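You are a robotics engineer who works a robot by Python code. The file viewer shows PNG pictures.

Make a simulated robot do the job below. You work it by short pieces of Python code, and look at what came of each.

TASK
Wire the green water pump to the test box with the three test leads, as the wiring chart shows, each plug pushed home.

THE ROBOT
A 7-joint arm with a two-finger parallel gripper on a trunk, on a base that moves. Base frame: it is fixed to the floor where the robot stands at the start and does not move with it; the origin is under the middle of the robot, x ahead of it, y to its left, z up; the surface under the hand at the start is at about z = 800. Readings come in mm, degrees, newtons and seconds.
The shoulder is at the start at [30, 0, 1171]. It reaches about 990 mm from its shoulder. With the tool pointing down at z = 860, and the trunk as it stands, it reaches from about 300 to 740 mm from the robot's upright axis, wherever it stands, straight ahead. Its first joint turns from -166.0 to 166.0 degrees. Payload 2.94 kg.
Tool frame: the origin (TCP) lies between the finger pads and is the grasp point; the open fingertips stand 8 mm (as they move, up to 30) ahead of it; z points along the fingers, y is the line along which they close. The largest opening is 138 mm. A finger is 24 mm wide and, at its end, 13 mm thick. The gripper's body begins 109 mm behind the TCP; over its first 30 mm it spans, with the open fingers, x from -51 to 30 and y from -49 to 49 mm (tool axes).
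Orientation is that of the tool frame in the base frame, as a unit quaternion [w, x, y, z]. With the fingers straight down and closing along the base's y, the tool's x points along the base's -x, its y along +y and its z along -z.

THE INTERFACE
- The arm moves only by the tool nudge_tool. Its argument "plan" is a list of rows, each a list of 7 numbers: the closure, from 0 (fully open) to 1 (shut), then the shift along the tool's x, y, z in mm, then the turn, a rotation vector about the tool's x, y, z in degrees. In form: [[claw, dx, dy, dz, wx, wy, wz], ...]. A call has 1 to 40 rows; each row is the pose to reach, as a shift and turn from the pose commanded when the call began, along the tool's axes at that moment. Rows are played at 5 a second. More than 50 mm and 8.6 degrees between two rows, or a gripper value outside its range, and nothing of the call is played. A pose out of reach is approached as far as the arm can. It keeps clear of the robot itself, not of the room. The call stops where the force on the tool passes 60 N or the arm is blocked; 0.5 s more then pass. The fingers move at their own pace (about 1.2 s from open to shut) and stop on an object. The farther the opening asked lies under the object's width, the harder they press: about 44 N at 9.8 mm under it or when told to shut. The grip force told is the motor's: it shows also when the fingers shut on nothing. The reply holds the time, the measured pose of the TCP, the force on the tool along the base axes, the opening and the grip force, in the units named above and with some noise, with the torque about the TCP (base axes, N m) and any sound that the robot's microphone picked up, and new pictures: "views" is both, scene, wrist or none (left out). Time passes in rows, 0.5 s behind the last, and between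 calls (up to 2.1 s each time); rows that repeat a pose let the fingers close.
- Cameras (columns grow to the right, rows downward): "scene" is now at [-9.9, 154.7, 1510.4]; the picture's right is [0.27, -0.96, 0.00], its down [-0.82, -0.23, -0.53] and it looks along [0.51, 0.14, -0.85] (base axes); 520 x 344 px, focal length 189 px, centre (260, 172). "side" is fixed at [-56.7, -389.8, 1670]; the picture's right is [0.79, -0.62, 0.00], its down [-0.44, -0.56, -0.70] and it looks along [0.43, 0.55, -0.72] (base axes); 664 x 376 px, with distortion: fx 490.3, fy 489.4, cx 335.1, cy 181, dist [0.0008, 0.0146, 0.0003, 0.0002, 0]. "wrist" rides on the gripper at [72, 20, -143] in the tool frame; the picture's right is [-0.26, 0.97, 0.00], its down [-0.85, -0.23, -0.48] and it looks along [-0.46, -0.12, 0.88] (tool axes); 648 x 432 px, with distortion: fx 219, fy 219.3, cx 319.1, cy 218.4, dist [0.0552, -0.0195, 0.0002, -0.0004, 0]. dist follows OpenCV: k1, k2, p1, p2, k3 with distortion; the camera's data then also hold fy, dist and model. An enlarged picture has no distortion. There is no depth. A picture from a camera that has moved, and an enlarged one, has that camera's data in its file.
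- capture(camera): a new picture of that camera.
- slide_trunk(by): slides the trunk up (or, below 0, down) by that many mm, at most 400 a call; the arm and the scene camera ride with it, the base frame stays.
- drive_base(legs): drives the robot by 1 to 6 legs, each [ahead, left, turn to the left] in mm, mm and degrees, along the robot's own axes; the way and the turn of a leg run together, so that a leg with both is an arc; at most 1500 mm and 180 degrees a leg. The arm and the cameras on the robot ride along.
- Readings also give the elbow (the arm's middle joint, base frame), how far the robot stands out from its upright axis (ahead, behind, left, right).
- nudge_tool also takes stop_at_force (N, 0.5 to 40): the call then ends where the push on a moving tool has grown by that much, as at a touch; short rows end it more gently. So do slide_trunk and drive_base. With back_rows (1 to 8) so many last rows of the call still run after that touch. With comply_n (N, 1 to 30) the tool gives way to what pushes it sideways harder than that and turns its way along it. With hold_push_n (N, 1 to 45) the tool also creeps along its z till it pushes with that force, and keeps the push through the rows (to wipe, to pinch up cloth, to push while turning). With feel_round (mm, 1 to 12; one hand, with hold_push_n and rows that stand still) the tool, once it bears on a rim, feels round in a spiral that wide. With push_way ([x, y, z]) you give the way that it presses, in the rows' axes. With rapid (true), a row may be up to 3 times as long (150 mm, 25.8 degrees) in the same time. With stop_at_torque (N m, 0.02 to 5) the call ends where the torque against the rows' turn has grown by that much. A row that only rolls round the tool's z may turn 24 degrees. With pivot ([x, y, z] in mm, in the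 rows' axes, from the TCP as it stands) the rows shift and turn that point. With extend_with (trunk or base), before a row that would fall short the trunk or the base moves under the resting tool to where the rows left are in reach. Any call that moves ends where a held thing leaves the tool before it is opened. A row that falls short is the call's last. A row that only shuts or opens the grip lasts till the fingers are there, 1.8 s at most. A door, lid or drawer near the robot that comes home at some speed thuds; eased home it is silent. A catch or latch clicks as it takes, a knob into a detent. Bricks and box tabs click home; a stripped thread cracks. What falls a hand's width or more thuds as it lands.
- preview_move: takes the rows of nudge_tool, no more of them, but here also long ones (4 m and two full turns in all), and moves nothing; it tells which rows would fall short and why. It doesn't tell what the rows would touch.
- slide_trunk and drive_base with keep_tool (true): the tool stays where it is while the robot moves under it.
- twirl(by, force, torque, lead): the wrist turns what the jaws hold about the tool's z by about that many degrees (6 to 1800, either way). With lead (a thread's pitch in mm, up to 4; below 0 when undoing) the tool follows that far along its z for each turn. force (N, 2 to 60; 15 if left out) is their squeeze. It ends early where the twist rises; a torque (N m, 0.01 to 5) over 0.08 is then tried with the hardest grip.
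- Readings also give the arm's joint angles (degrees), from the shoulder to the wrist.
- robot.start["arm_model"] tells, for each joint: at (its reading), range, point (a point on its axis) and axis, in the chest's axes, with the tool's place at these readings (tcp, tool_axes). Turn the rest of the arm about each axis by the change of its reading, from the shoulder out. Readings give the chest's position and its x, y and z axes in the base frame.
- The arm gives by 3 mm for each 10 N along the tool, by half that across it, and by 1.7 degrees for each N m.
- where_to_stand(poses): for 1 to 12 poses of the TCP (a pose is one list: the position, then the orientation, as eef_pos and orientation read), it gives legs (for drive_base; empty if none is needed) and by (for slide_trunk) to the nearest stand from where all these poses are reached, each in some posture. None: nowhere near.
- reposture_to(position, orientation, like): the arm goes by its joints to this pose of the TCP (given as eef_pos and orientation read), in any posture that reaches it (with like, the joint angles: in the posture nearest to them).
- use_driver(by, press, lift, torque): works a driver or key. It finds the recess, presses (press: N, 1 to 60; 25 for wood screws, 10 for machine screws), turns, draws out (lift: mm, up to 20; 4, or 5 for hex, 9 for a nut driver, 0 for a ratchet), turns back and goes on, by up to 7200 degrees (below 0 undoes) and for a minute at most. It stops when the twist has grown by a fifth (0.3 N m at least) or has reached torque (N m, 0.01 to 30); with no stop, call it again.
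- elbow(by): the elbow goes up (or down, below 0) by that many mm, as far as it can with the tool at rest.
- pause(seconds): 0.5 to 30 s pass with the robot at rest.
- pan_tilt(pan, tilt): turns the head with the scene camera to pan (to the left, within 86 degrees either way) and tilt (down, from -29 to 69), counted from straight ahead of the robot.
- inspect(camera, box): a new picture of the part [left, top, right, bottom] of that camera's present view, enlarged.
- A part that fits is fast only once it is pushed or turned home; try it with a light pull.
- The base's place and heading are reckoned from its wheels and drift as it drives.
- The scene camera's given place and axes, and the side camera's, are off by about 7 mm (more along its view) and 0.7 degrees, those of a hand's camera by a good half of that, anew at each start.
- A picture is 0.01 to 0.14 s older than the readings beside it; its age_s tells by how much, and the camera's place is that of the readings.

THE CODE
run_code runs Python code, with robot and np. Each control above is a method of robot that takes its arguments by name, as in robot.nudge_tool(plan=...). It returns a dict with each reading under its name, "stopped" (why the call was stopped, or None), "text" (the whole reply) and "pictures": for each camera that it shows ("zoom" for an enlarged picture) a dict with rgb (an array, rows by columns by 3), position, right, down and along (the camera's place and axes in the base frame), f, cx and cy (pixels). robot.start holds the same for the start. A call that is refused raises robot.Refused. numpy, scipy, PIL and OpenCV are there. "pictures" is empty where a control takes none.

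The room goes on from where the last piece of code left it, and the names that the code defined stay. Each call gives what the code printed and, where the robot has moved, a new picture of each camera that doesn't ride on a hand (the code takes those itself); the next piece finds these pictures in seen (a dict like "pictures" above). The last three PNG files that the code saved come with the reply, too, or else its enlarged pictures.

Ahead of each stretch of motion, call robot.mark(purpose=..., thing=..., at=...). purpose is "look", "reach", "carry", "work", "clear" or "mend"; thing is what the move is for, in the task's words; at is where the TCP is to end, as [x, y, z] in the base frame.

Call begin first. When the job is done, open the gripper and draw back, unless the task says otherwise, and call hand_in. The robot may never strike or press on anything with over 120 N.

Request:
begin()

```text
The code runs in /workdir/runs/start0.
t: 0.0
eef_pos: [406.1, -233.4, 1159.3]
orientation: [-0.001, 0.0, 1.0, 0.001]
wrist_force: [0.2, -0.3, -0.5]
ft_torque: [0.02, 0.0, 0.0]
gripper_width: 138.0
gripper_force: 0.2
joint angles: [25.0, 10.9, -7.7, 99.0, 1.5, 70.2, -33.1]
elbow: [119.0, -47.3, 1519.0]
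trunk travel left (down, up): [-391.0, 63.0]
robot x, y, heading: [2.2, 3.0, 0.3]
stands out: [457.0, 283.0, 283.0, 325.0]
chest position: [0.7, 0.4, 1170.6]
chest axes: [[1.0, 0.0, 0.0], [0.0, 1.0, 0.0], [0.0, 0.0, 1.0]]
head pan, tilt: [15.6, 58.3]
at 0 s; pictures: scene, side
```

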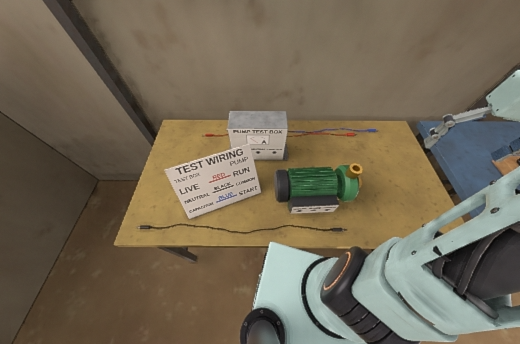

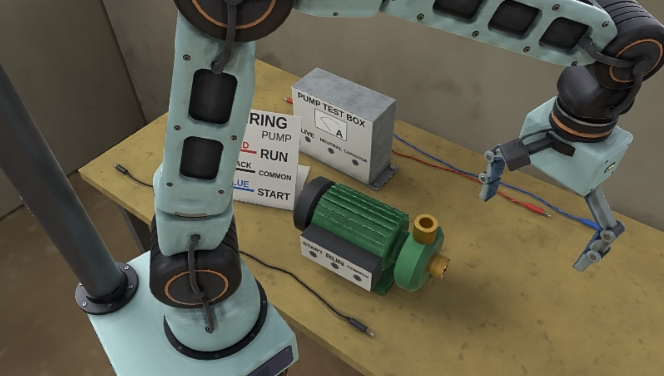

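```python
print(robot.start.keys())
for k,v in robot.start.items():
    if k not in ('pictures','text'): print(k,v)
for k,p in robot.start['pictures'].items():
    print(k,{a:b for a,b in p.items() if a!='rgb'})
r=robot.inspect(camera='scene',box=[150,95,290,225])
r=robot.inspect(camera='scene',box=[260,105,400,235])
r=robot.inspect(camera='scene',box=[110,170,370,260])
print(r['text'])
```

```text
dict_keys(['stopped', 'text', 't', 'eef_pos', 'orientation', 'wrist_force', 'ft_torque', 'gripper_width', 'gripper_force', 'joint angles', 'elbow', 'trunk travel left (down, up)', 'robot x, y, heading', 'stands out', 'chest position', 'chest axes', 'head pan, tilt', 'pictures', 'arm_model'])
stopped None
t 0.0
eef_pos [406.1, -233.4, 1159.3]
orientation [-0.001, 0.0, 1.0, 0.001]
wrist_force [0.2, -0.3, -0.5]
ft_torque [0.02, 0.0, 0.0]
gripper_width 138.0
gripper_force 0.2
joint angles [25.0, 10.9, -7.7, 99.0, 1.5, 70.2, -33.1]
elbow [119.0, -47.3, 1519.0]
trunk travel left (down, up) [-391.0, 63.0]
robot x, y, heading [2.2, 3.0, 0.3]
stands out [457.0, 283.0, 283.0, 325.0]
chest position [0.7, 0.4, 1170.6]
chest axes [[1.0, 0.0, 0.0], [0.0, 1.0, 0.0], [0.0, 0.0, 1.0]]
head pan, tilt [15.6, 58.3]
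arm_model {'at': [25.04, 10.94, -7.67, 98.98, 1.54, 70.18, -33.09], 'range': [[-164.0, 164.0], [-84.0, 118.0], [-147.0, 147.0], [2.0, 147.0], [-164.0, 164.0], [-115.0, 115.0], [-172.0, 172.0]], 'point': [[30.0, 0.0, -140.0], [30.0, 0.0, 0.0], [48.6, -8.7, 106.0], [120.1, -47.1, 347.0], [218.6, -110.2, 341.2], [406.2, -232.4, 260.5], [406.2, -232.4, 190.5]], 'axis': [[0.0, 0.0, -1.0], [0.4232, 0.906, 0.0], [0.172, -0.0803, 0.9818], [0.5381, 0.8425, -0.0253], [0.7882, -0.5136, -0.3391], [0.5459, 0.8378, 0.0], [0.0, 0.0, -1.0]], 'slides': [False, False, False, False, False, False, False], 'tcp': [406.2, -232.4, -11.5], 'tool_axes': [[-1.0, 0.0, 0.0], [0.0, 1.0, 0.0], [0.0, 0.0, -1.0]]}
scene {'position': array([  -9.9,  154.7, 1510.4]), 'right': array([ 0.2696, -0.963 ,  0.    ]), 'down': array([-0.8196, -0.2294, -0.525 ]), 'along': array([ 0.5056,  0.1415, -0.8511]), 'f': 188.6, 'cx': 260.0, 'cy': 172.0, 'age_s': 0.029}
wrist {'position': array([ 333.6, -211.5, 1300.8]), 'right': array([0.2634, 0.9647, 0.001 ]), 'down': array([ 0.849 , -0.2323,  0.4747]), 'along': array([ 0.4581, -0.1242, -0.8802]), 'f': 219.0, 'cx': 319.1, 'cy': 218.4, 'fy': 219.3, 'dist': array([ 0.0552, -0.0195,  0.0002, -0.0004,  0.    ]), 'model': 'radial', 'age_s': 0.024}
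side {'position': array([ -56.7, -389.8, 1670. ]), 'right': array([ 0.7861, -0.6181,  0.    ]), 'down': array([-0.4436, -0.5642, -0.6964]), 'along': array([ 0.4304,  0.5475, -0.7177]), 'f': 490.3, 'cx': 335.1, 'cy': 181.0, 'fy': 489.4, 'dist': array([0.0008, 0.0146, 0.0003, 0.0002, 0.    ]), 'model': 'radial', 'age_s': 0.05}
2.00 times; it has an f, cx and cy of its own
at 0 s; pictures: 002_zoom.png, 003_zoom.png, 004_zoom.png
```

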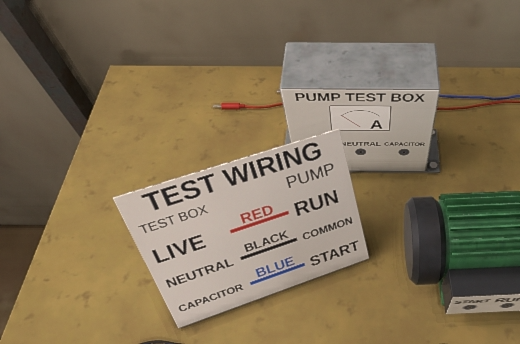

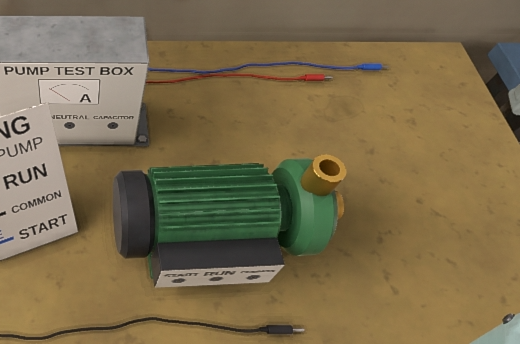

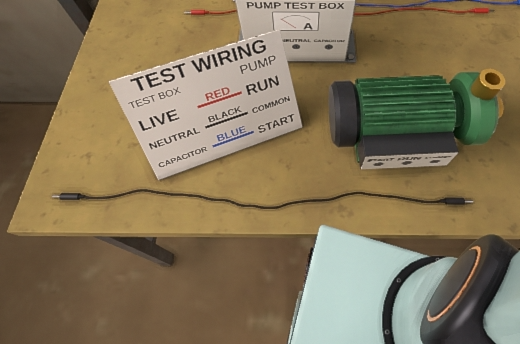

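```python
from PIL import Image
import cv2
Z={}
def insp(cam,box,name):
    r=robot.inspect(camera=cam,box=box); Z[name]=r['pictures']['zoom']; return Z[name]
insp('side',[275,55,425,205],'s_box')
insp('side',[285,200,425,345],'s_pump')
r=robot.capture(camera='wrist'); W0=r['pictures']['wrist']
Image.fromarray(W0['rgb']).resize((1296,864),Image.LANCZOS).save('w0.png')
Image.fromarray(Z['s_box']['rgb']).save('a.png');Image.fromarray(Z['s_pump']['rgb']).save('b.png')
print({k:v for k,v in Z['s_box'].items() if k!='rgb'})
```

```text
{'position': array([ -56.7, -389.8, 1670. ]), 'right': array([ 0.7861, -0.6181,  0.    ]), 'down': array([-0.4436, -0.5642, -0.6964]), 'along': array([ 0.4304,  0.5475, -0.7177]), 'f': 1228.8, 'cx': 294.5, 'cy': 316.3, 'age_s': 0.05}
at 0 s; pictures: w0.png, a.png, b.png
```

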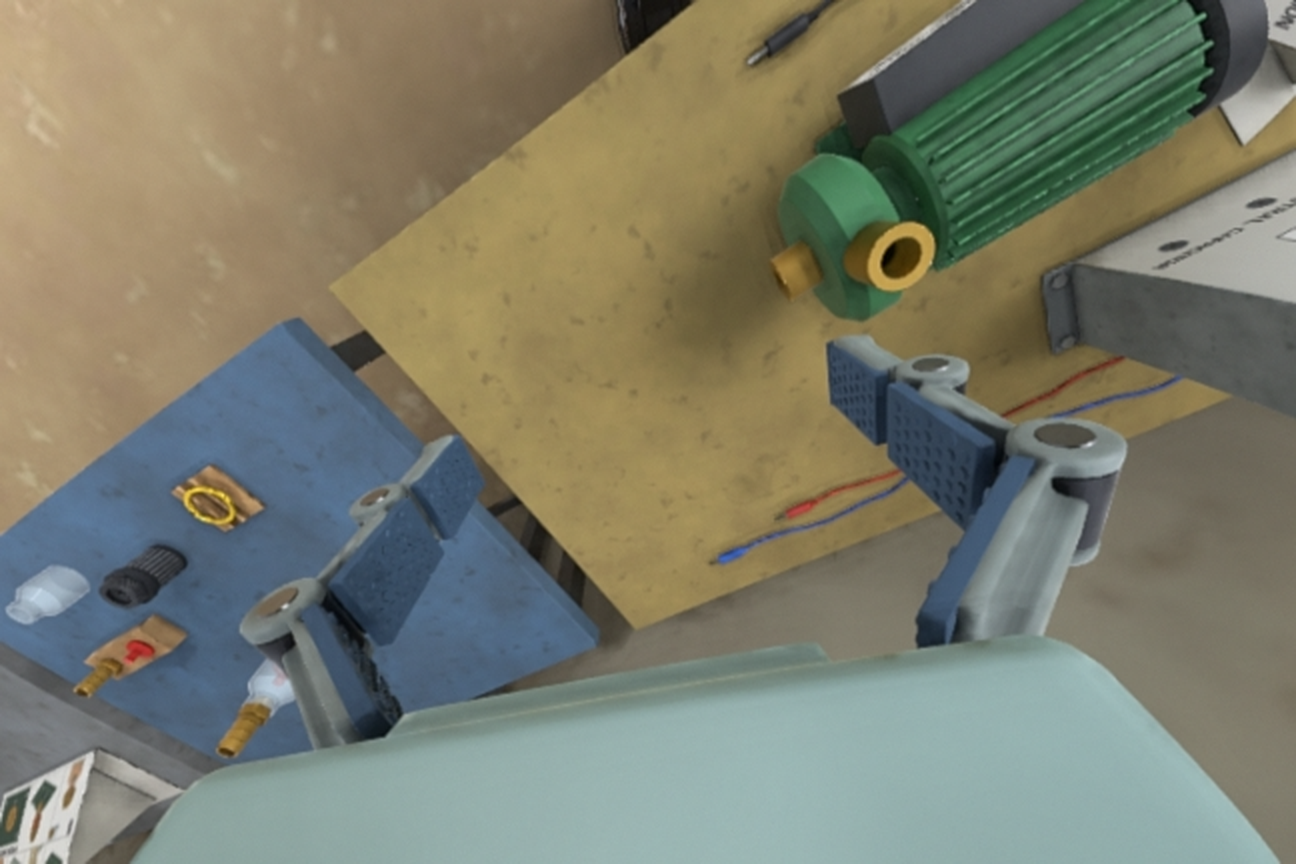

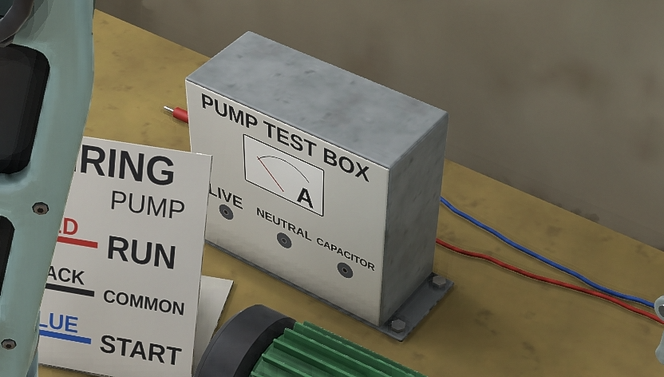

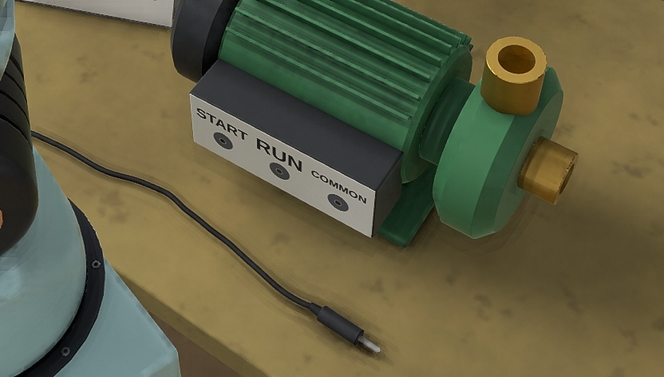

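```python
open('lib.py','w').write('''
import numpy as np, cv2
from PIL import Image
from scipy.spatial.transform import Rotation as Rot
def ray(p,u,v):
    fx=p['f']; fy=p.get('fy',fx)
    if p.get('dist') is not None:
        K=np.array([[fx,0,p['cx']],[0,fy,p['cy']],[0,0,1.]])
        x,y=cv2.undistortPoints(np.array([[[u,v]]],float),K,np.array(p['dist'],float))[0,0]
    else:
        x=(u-p['cx'])/fx; y=(v-p['cy'])/fy
    d=x*np.array(p['right'])+y*np.array(p['down'])+np.array(p['along'])
    return np.array(p['position'],float), d/np.linalg.norm(d)
def onz(p,u,v,z):
    o,d=ray(p,u,v); return o+d*(z-o[2])/d[2]
def onplane(p,u,v,P,n):
    o,d=ray(p,u,v); n=np.array(n,float); return o+d*((np.array(P)-o)@n)/(d@n)
def tri(*obs):
    A=np.zeros((3,3));b=np.zeros(3);R=[]
    for p,u,v in obs:
        o,d=ray(p,u,v);M=np.eye(3)-np.outer(d,d);A+=M;b+=M@o;R.append((o,M))
    X=np.linalg.solve(A,b)
    return X,[round(float(np.linalg.norm(M@(X-o))),1) for o,M in R]
def proj(p,X):
    d=np.array(X,float)-p['position']; c=np.array([d@p['right'],d@p['down'],d@p['along']])
    x,y=c[0]/c[2],c[1]/c[2]
    if p.get('dist') is not None:
        k1,k2,p1,p2,k3=p['dist'];r2=x*x+y*y;g=1+k1*r2+k2*r2*r2+k3*r2**3
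        x,y=x*g+2*p1*x*y+p2*(r2+2*x*x),y*g+p1*(r2+2*y*y)+2*p2*x*y
    return np.array([p['cx']+p['f']*x,p['cy']+p.get('fy',p['f'])*y])
def q2R(q): return Rot.from_quat([q[1],q[2],q[3],q[0]]).as_matrix()
def R2q(R):
    x,y,z,w=Rot.from_matrix(R).as_quat(); return [w,x,y,z]
def sv(p,name,s=1):
    im=Image.fromarray(p['rgb'] if isinstance(p,dict) else p)
    if s!=1: im=im.resize((int(im.width*s),int(im.height*s)),Image.BICUBIC)
    im.save(name)
''')
exec(open('lib.py').read())
np.set_printoptions(precision=1,suppress=True)
sv(insp('scene',[215,102,305,162],'c_box'),'a.png',2)
sv(insp('scene',[270,158,370,224],'c_pump'),'b.png',2)
sv(insp('side',[280,92,410,200],'s_box2'),'c.png',2)
```

```text
at 0 s; pictures: a.png, b.png, c.png
```

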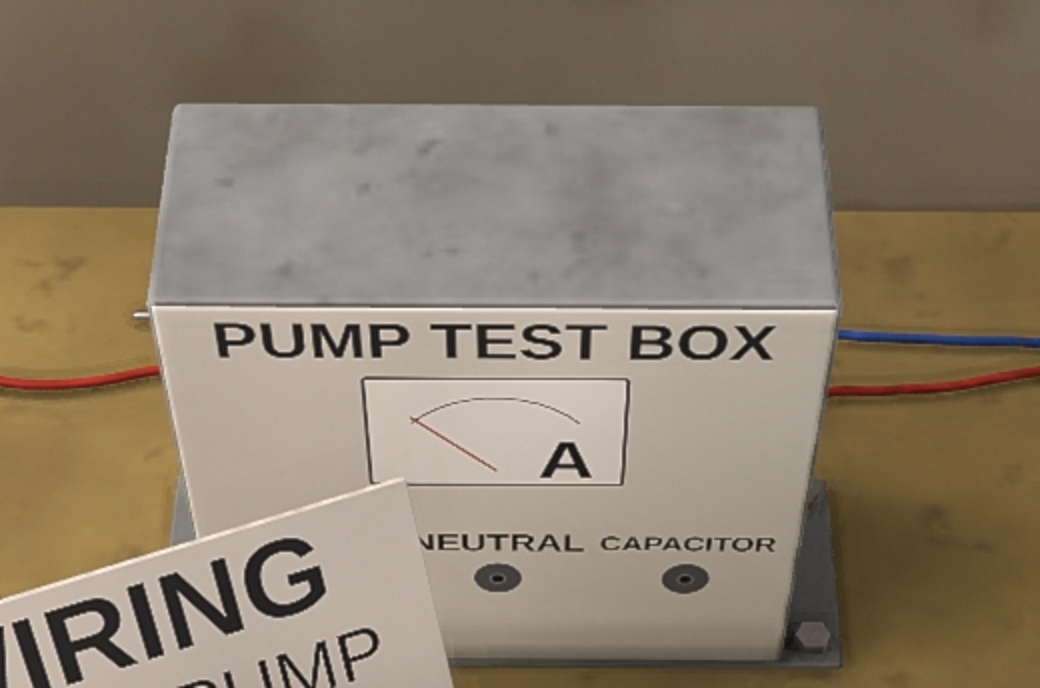

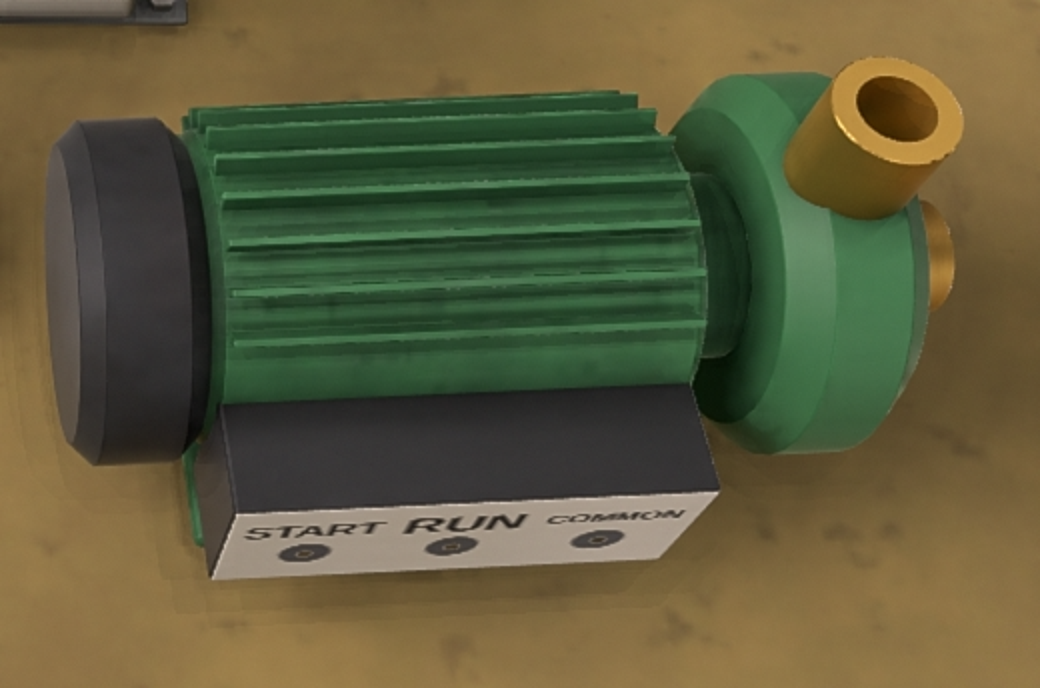

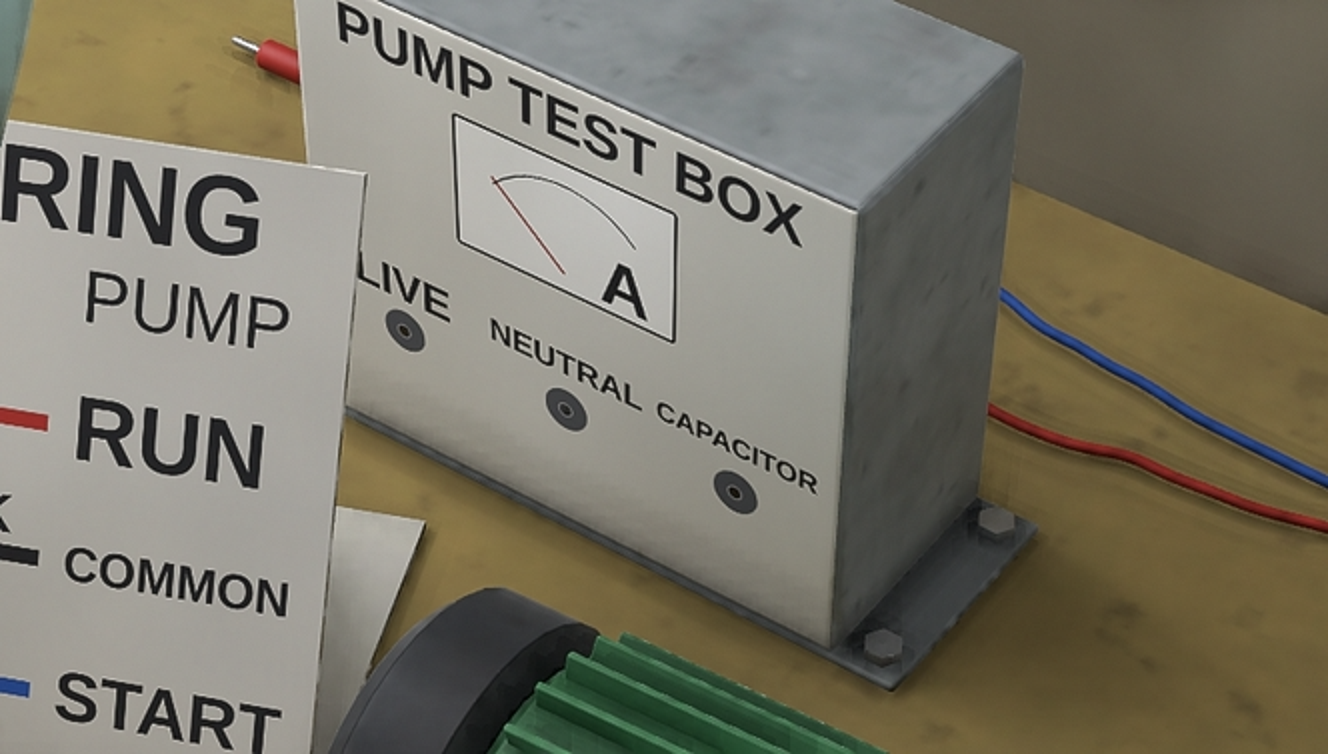

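```python
cb,cp,sb,sp=Z['c_box'],Z['c_pump'],Z['s_box2'],Z['s_pump']
S0=robot.start['pictures']['scene'];D0=robot.start['pictures']['side']
def h(p,u,v,s=2): return (p,u/s,v/s)
pts={
'NEU':[h(cb,497.5,578),h(sb,566,409),h(W0,1262,203)],
'CAP':[h(cb,685,578.5),h(sb,735,492),h(W0,1174,246)],
'boxTR':[h(cb,838,309),h(sb,858,211)],
'boxTRb':[h(cb,820,108),h(sb,1023,55)],
'boxBR':[h(cb,781,659),h(sb,832,648),h(W0,1074,264)],
'boxTL':[h(cb,152,306),(Z['s_box'],186,80)],
'flange':[h(cb,841,667),h(sb,893,690)],
'START':[h(cp,304,553),(sp,223,141)],
'RUN':[h(cp,451,546),(sp,280,171)],
'COM':[h(cp,598,539),(sp,338,202)],
'pTR':[h(cp,719,491),(sp,377,192),h(W0,839,95)],
'pTL':[h(cp,235,514),(sp,191,92)],
'pBR':[h(cp,660,559),(sp,372,237)],
'pBL':[h(cp,213,579),(sp,193,141)],
'port':[h(cp,897,108),(sp,516,59),h(W0,901,256)],
'chartTR':[h(cb,406,479),h(sb,366,173)],
}
for k,o in pts.items(): print(k,*tri(*o))
print('LIVE',onplane(sb,405/2,330/2,tri(*pts['NEU'])[0],[.96,.27,0]))
sv(insp('scene',[130,205,180,238],'c_bl'),'a.png',2)
sv(insp('scene',[310,210,360,243],'c_br'),'b.png',2)
sv(insp('scene',[335,115,385,148],'c_rr'),'c.png',2)
```

```text
NEU [474.9 300.8 868.5] [9.5, 6.1, 5.4]
CAP [493.3 232.5 869.2] [9.6, 6.1, 5.1]
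boxTR [ 496.3  191.3 1014.8] [7.1, 7.1]
boxTRb [ 586.8  215.7 1015.6] [7.9, 7.9]
boxBR [504.3 192.5 818.8] [10.3, 6.0, 5.4]
boxTL [ 435.   399.  1017.4] [5.8, 5.8]
flange [502.9 166.2 820.6] [7.6, 7.6]
START [255.6  84.  874.3] [5.5, 5.5]
RUN [272.5  36.2 873.5] [6.0, 6.0]
COM [288.5 -11.6 874.2] [6.3, 6.3]
pTR [308.4 -43.  892.9] [6.9, 12.3, 9.8]
pTL [247.5 111.8 912.4] [5.9, 5.9]
pBR [298.2 -39.3 851.3] [7.0, 7.0]
pBL [245.6 110.7 854.2] [5.1, 5.1]
port [407.5 -57.8 991.7] [8.8, 5.2, 4.0]
chartTR [ 394.4  302.8 1011.3] [6.0, 6.0]
LIVE [455.3 370.3 875.6]
at 0 s; pictures: a.png, b.png, c.png
```

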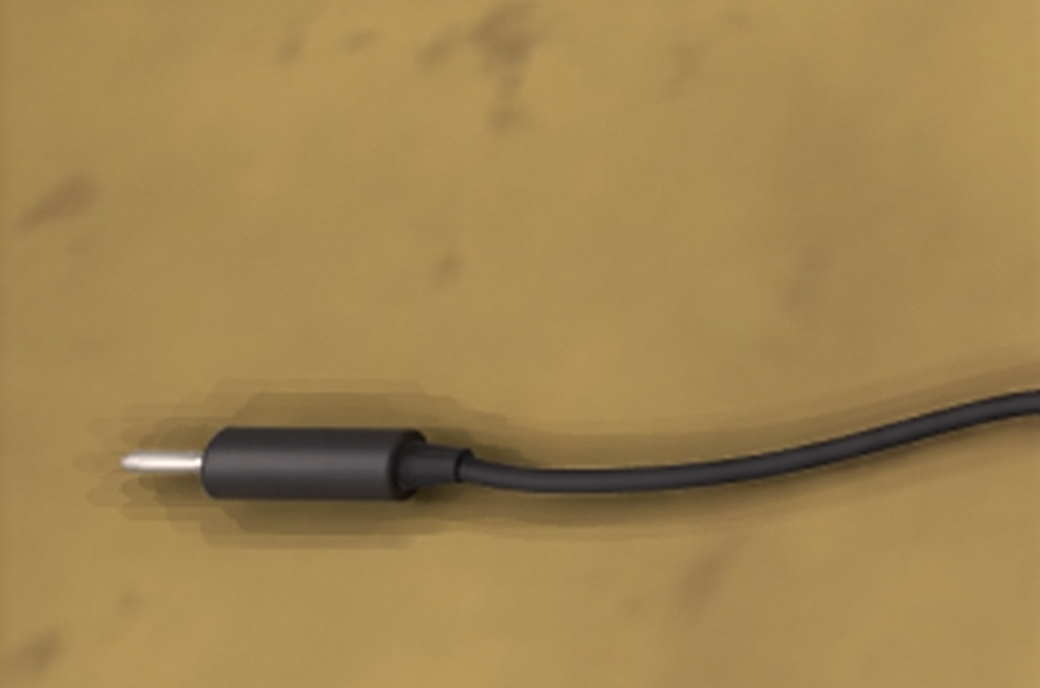

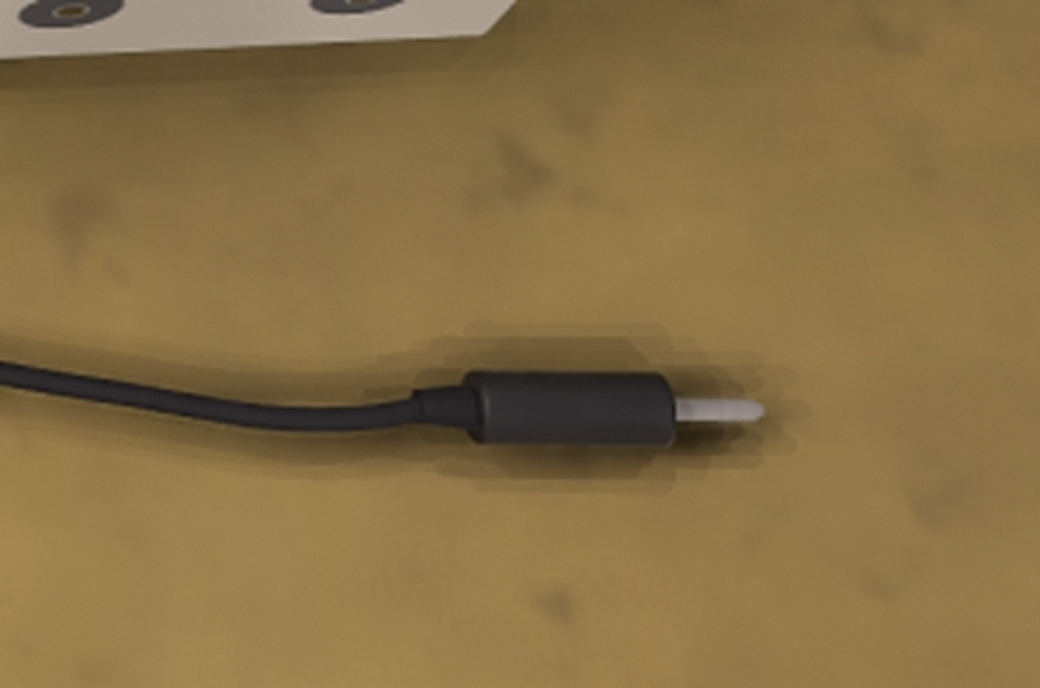

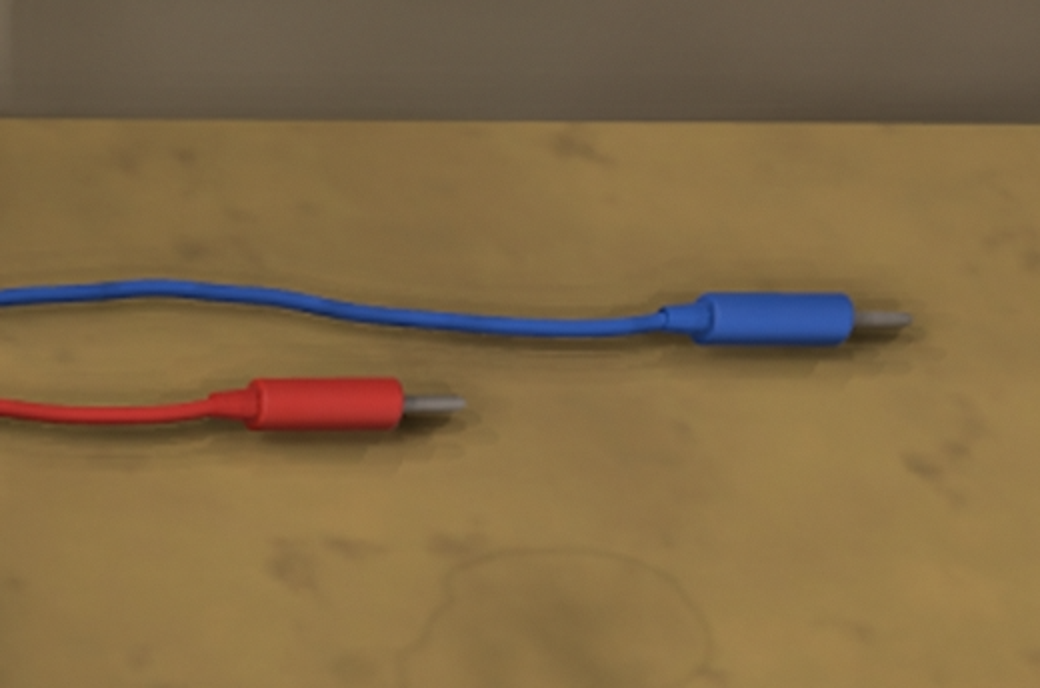

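```python
sv(insp('wrist',[486,40,648,148],'w_a'),'a.png',2)
sv(insp('wrist',[360,0,522,108],'w_b'),'b.png',2)
sv(insp('wrist',[330,215,450,295],'w_c'),'c.png',2)
```

```text
at 0 s; pictures: a.png, b.png, c.png
```

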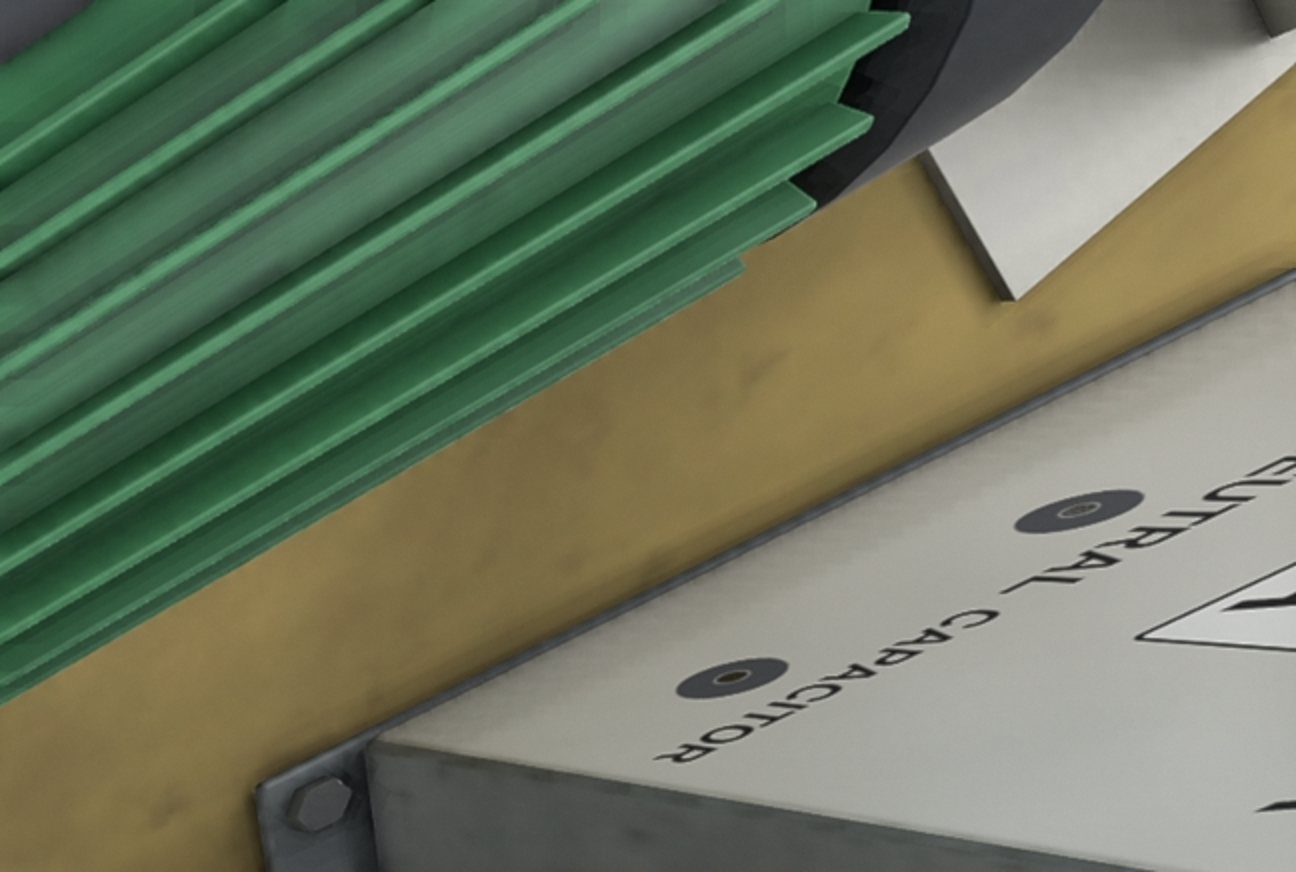

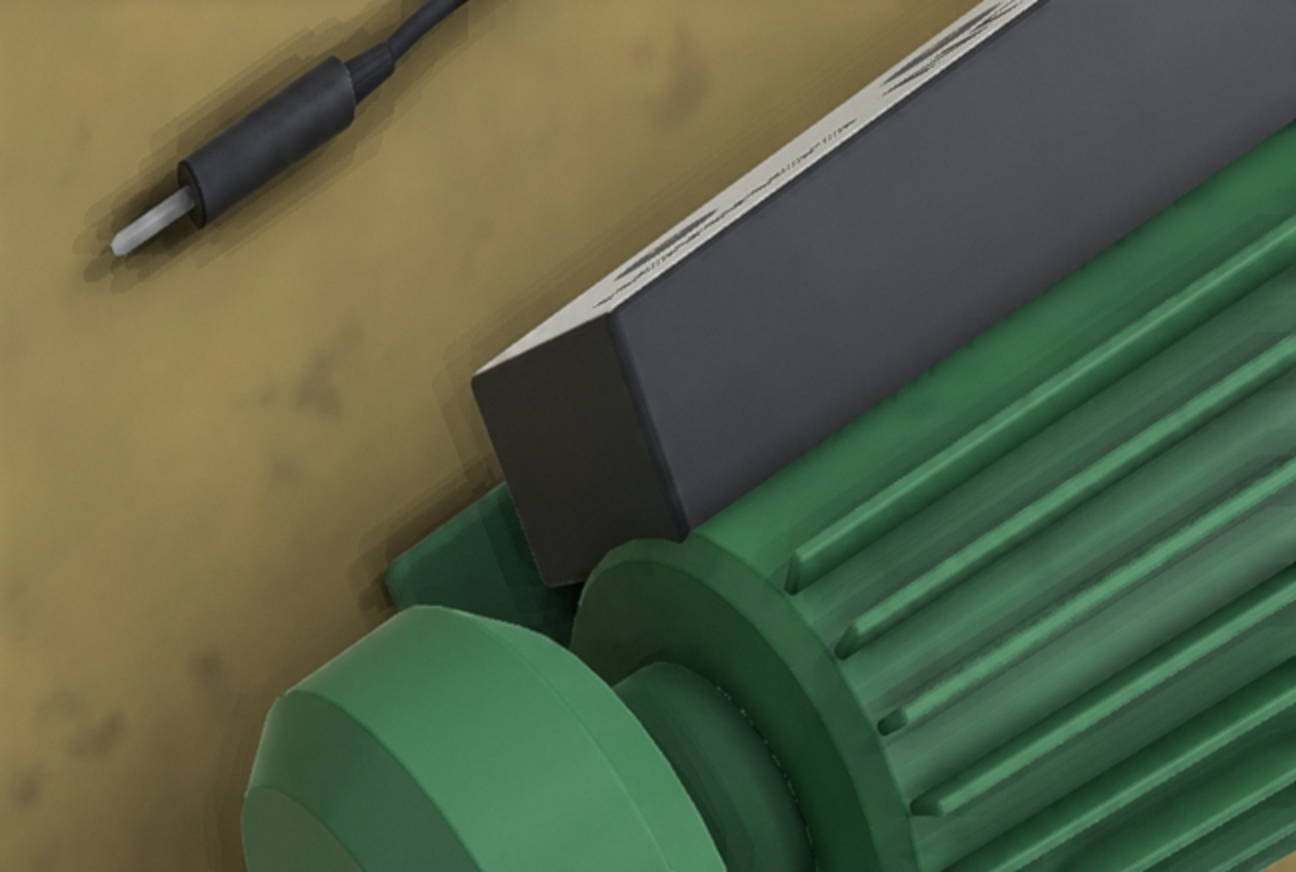

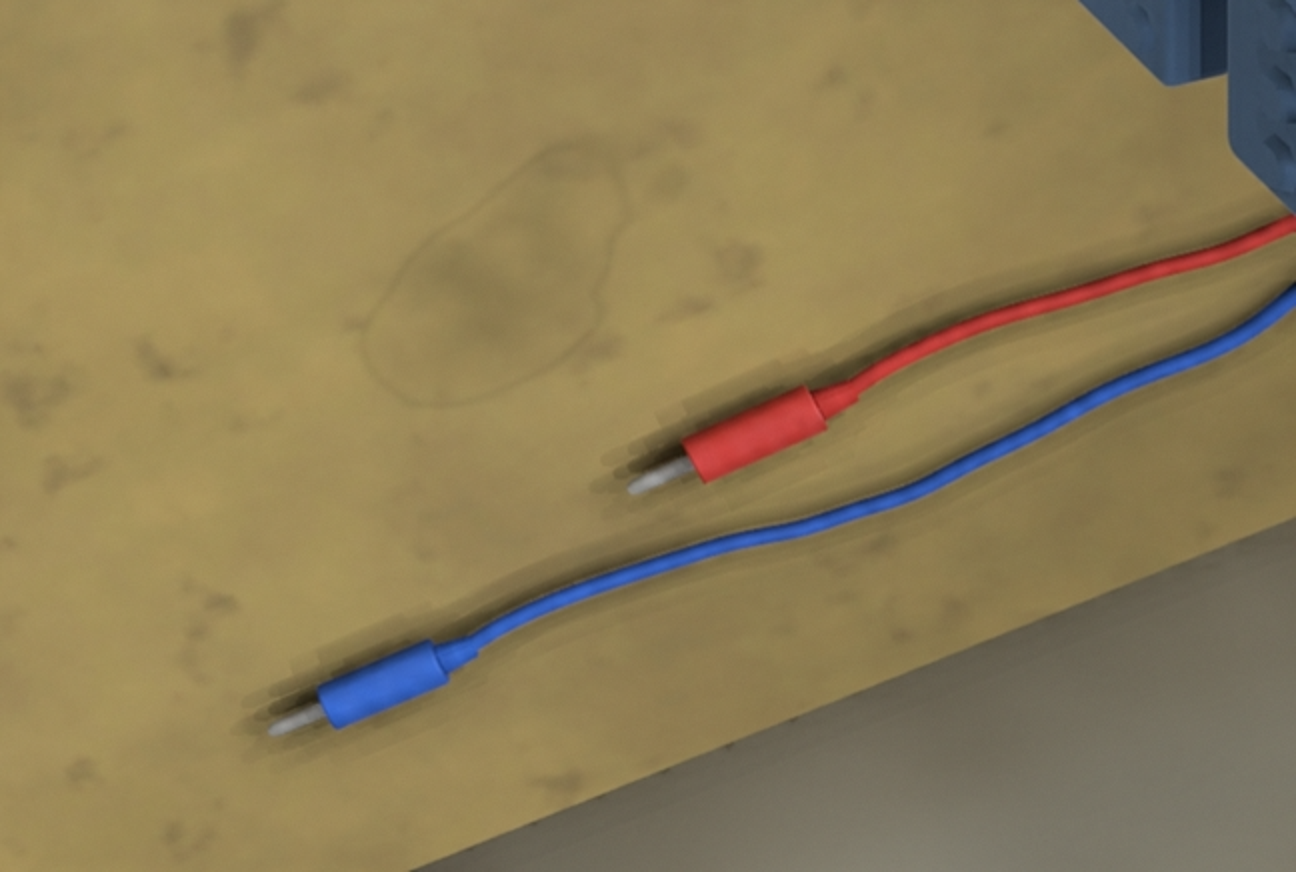

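```python
sv(insp('side',[460,60,664,280],'s_hand'),'a.png',3)
sv(insp('side',[215,95,335,225],'s_chart'),'b.png',2)
sv(insp('scene',[150,120,300,225],'c_chart'),'c.png',2)
```

```text
at 0 s; pictures: a.png, b.png, c.png
```

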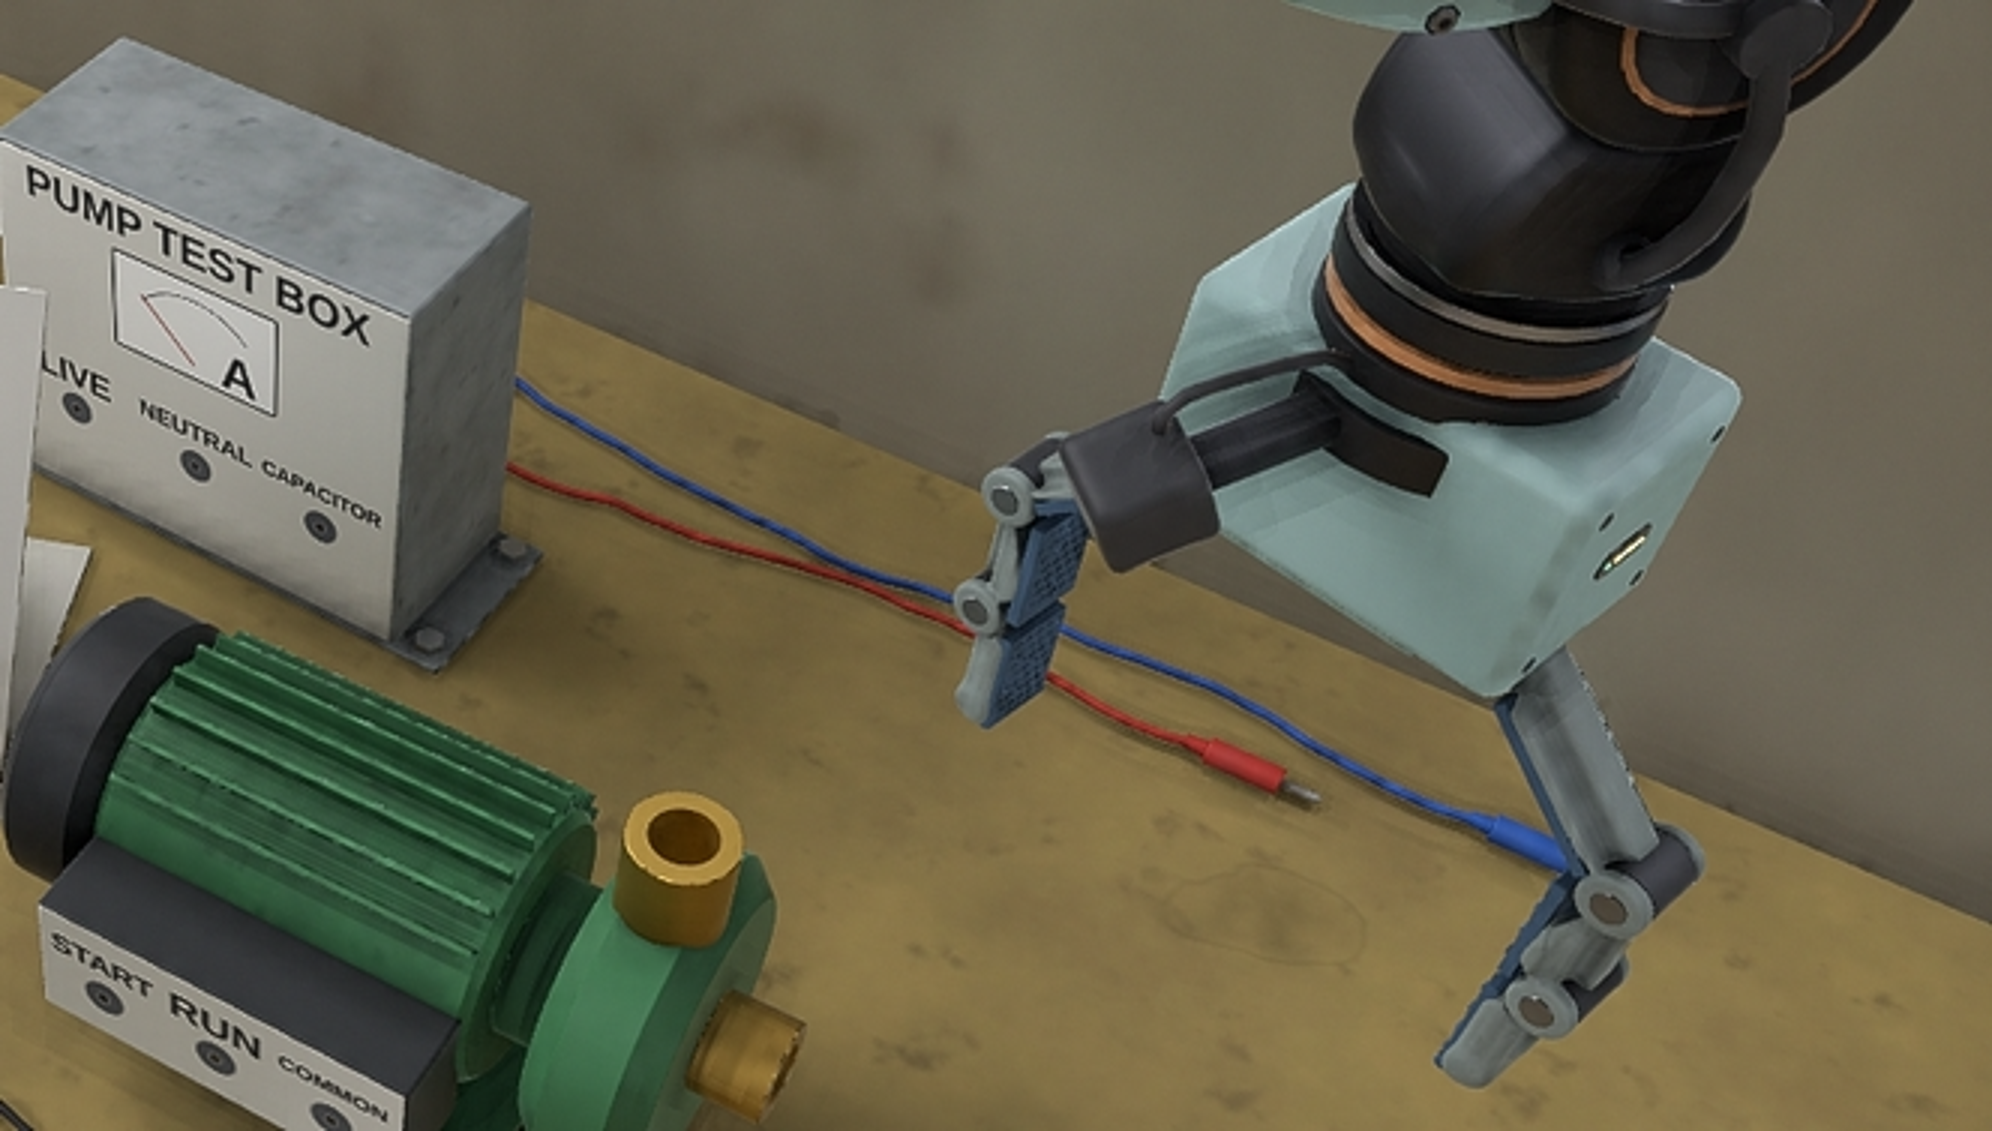

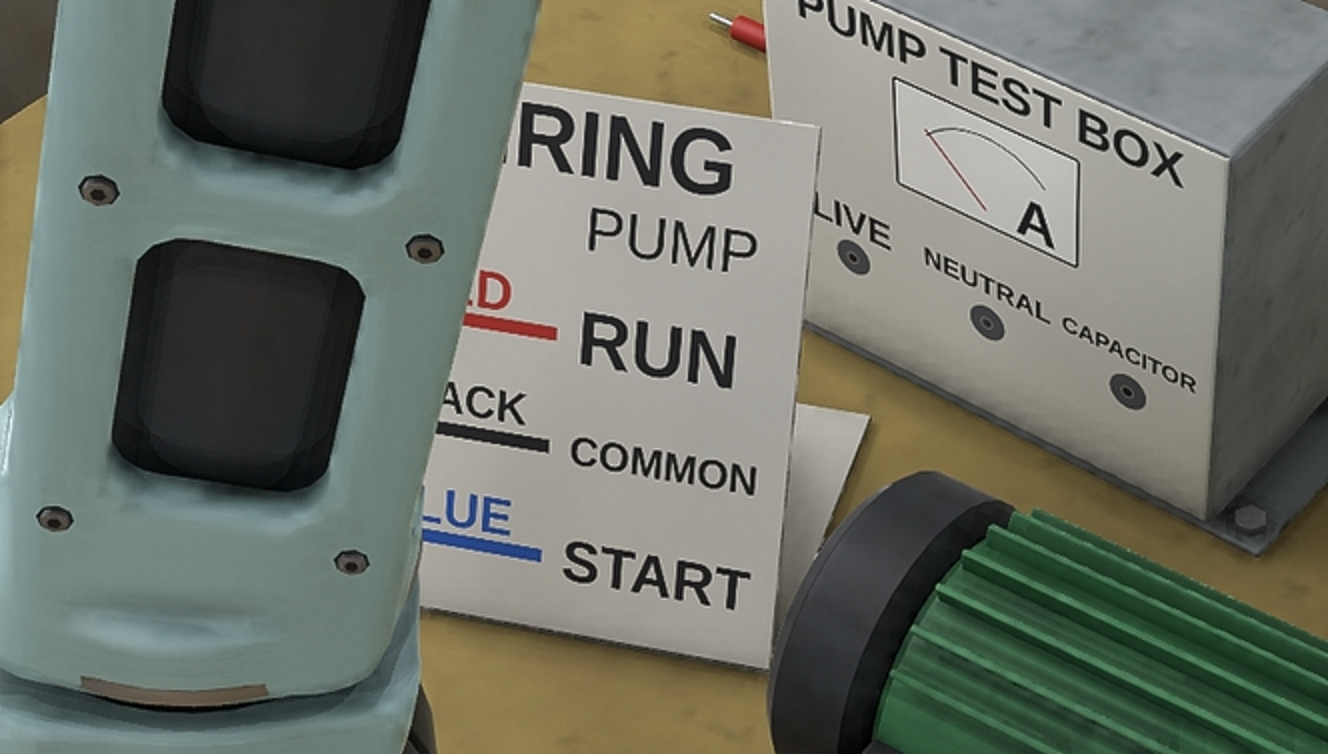

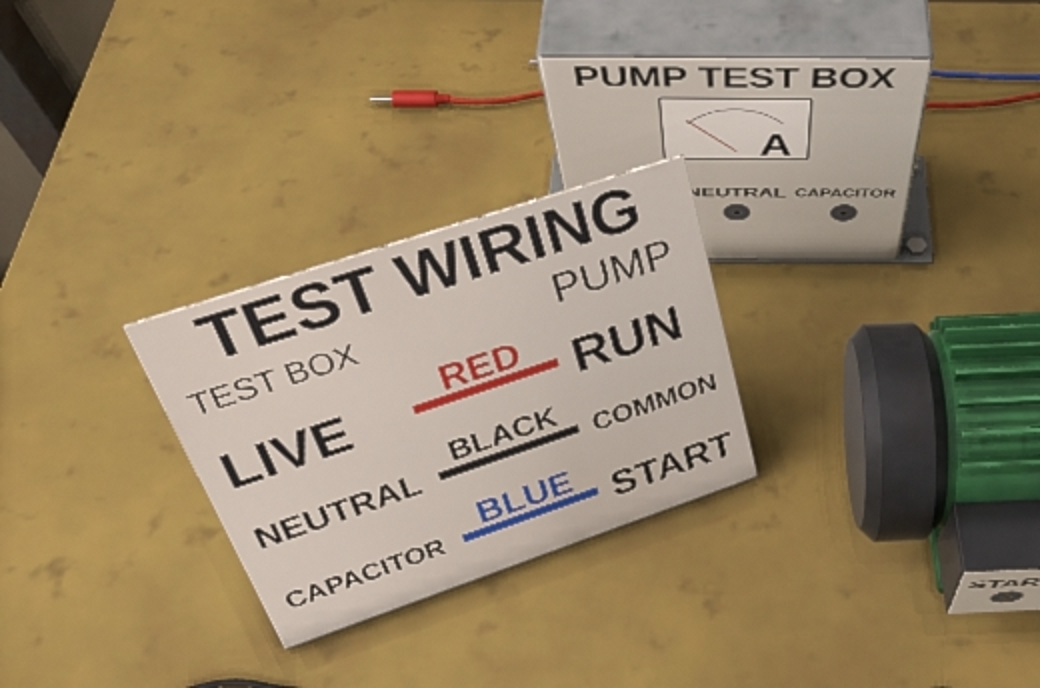

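```python
sv(insp('wrist',[390,150,510,230],'w_f1'),'a.png',2)
sv(insp('wrist',[150,200,270,280],'w_f2'),'b.png',2)
sv(insp('scene',[415,60,520,160],'c_hand'),'c.png',2)
```

```text
at 0 s; pictures: a.png, b.png, c.png
```

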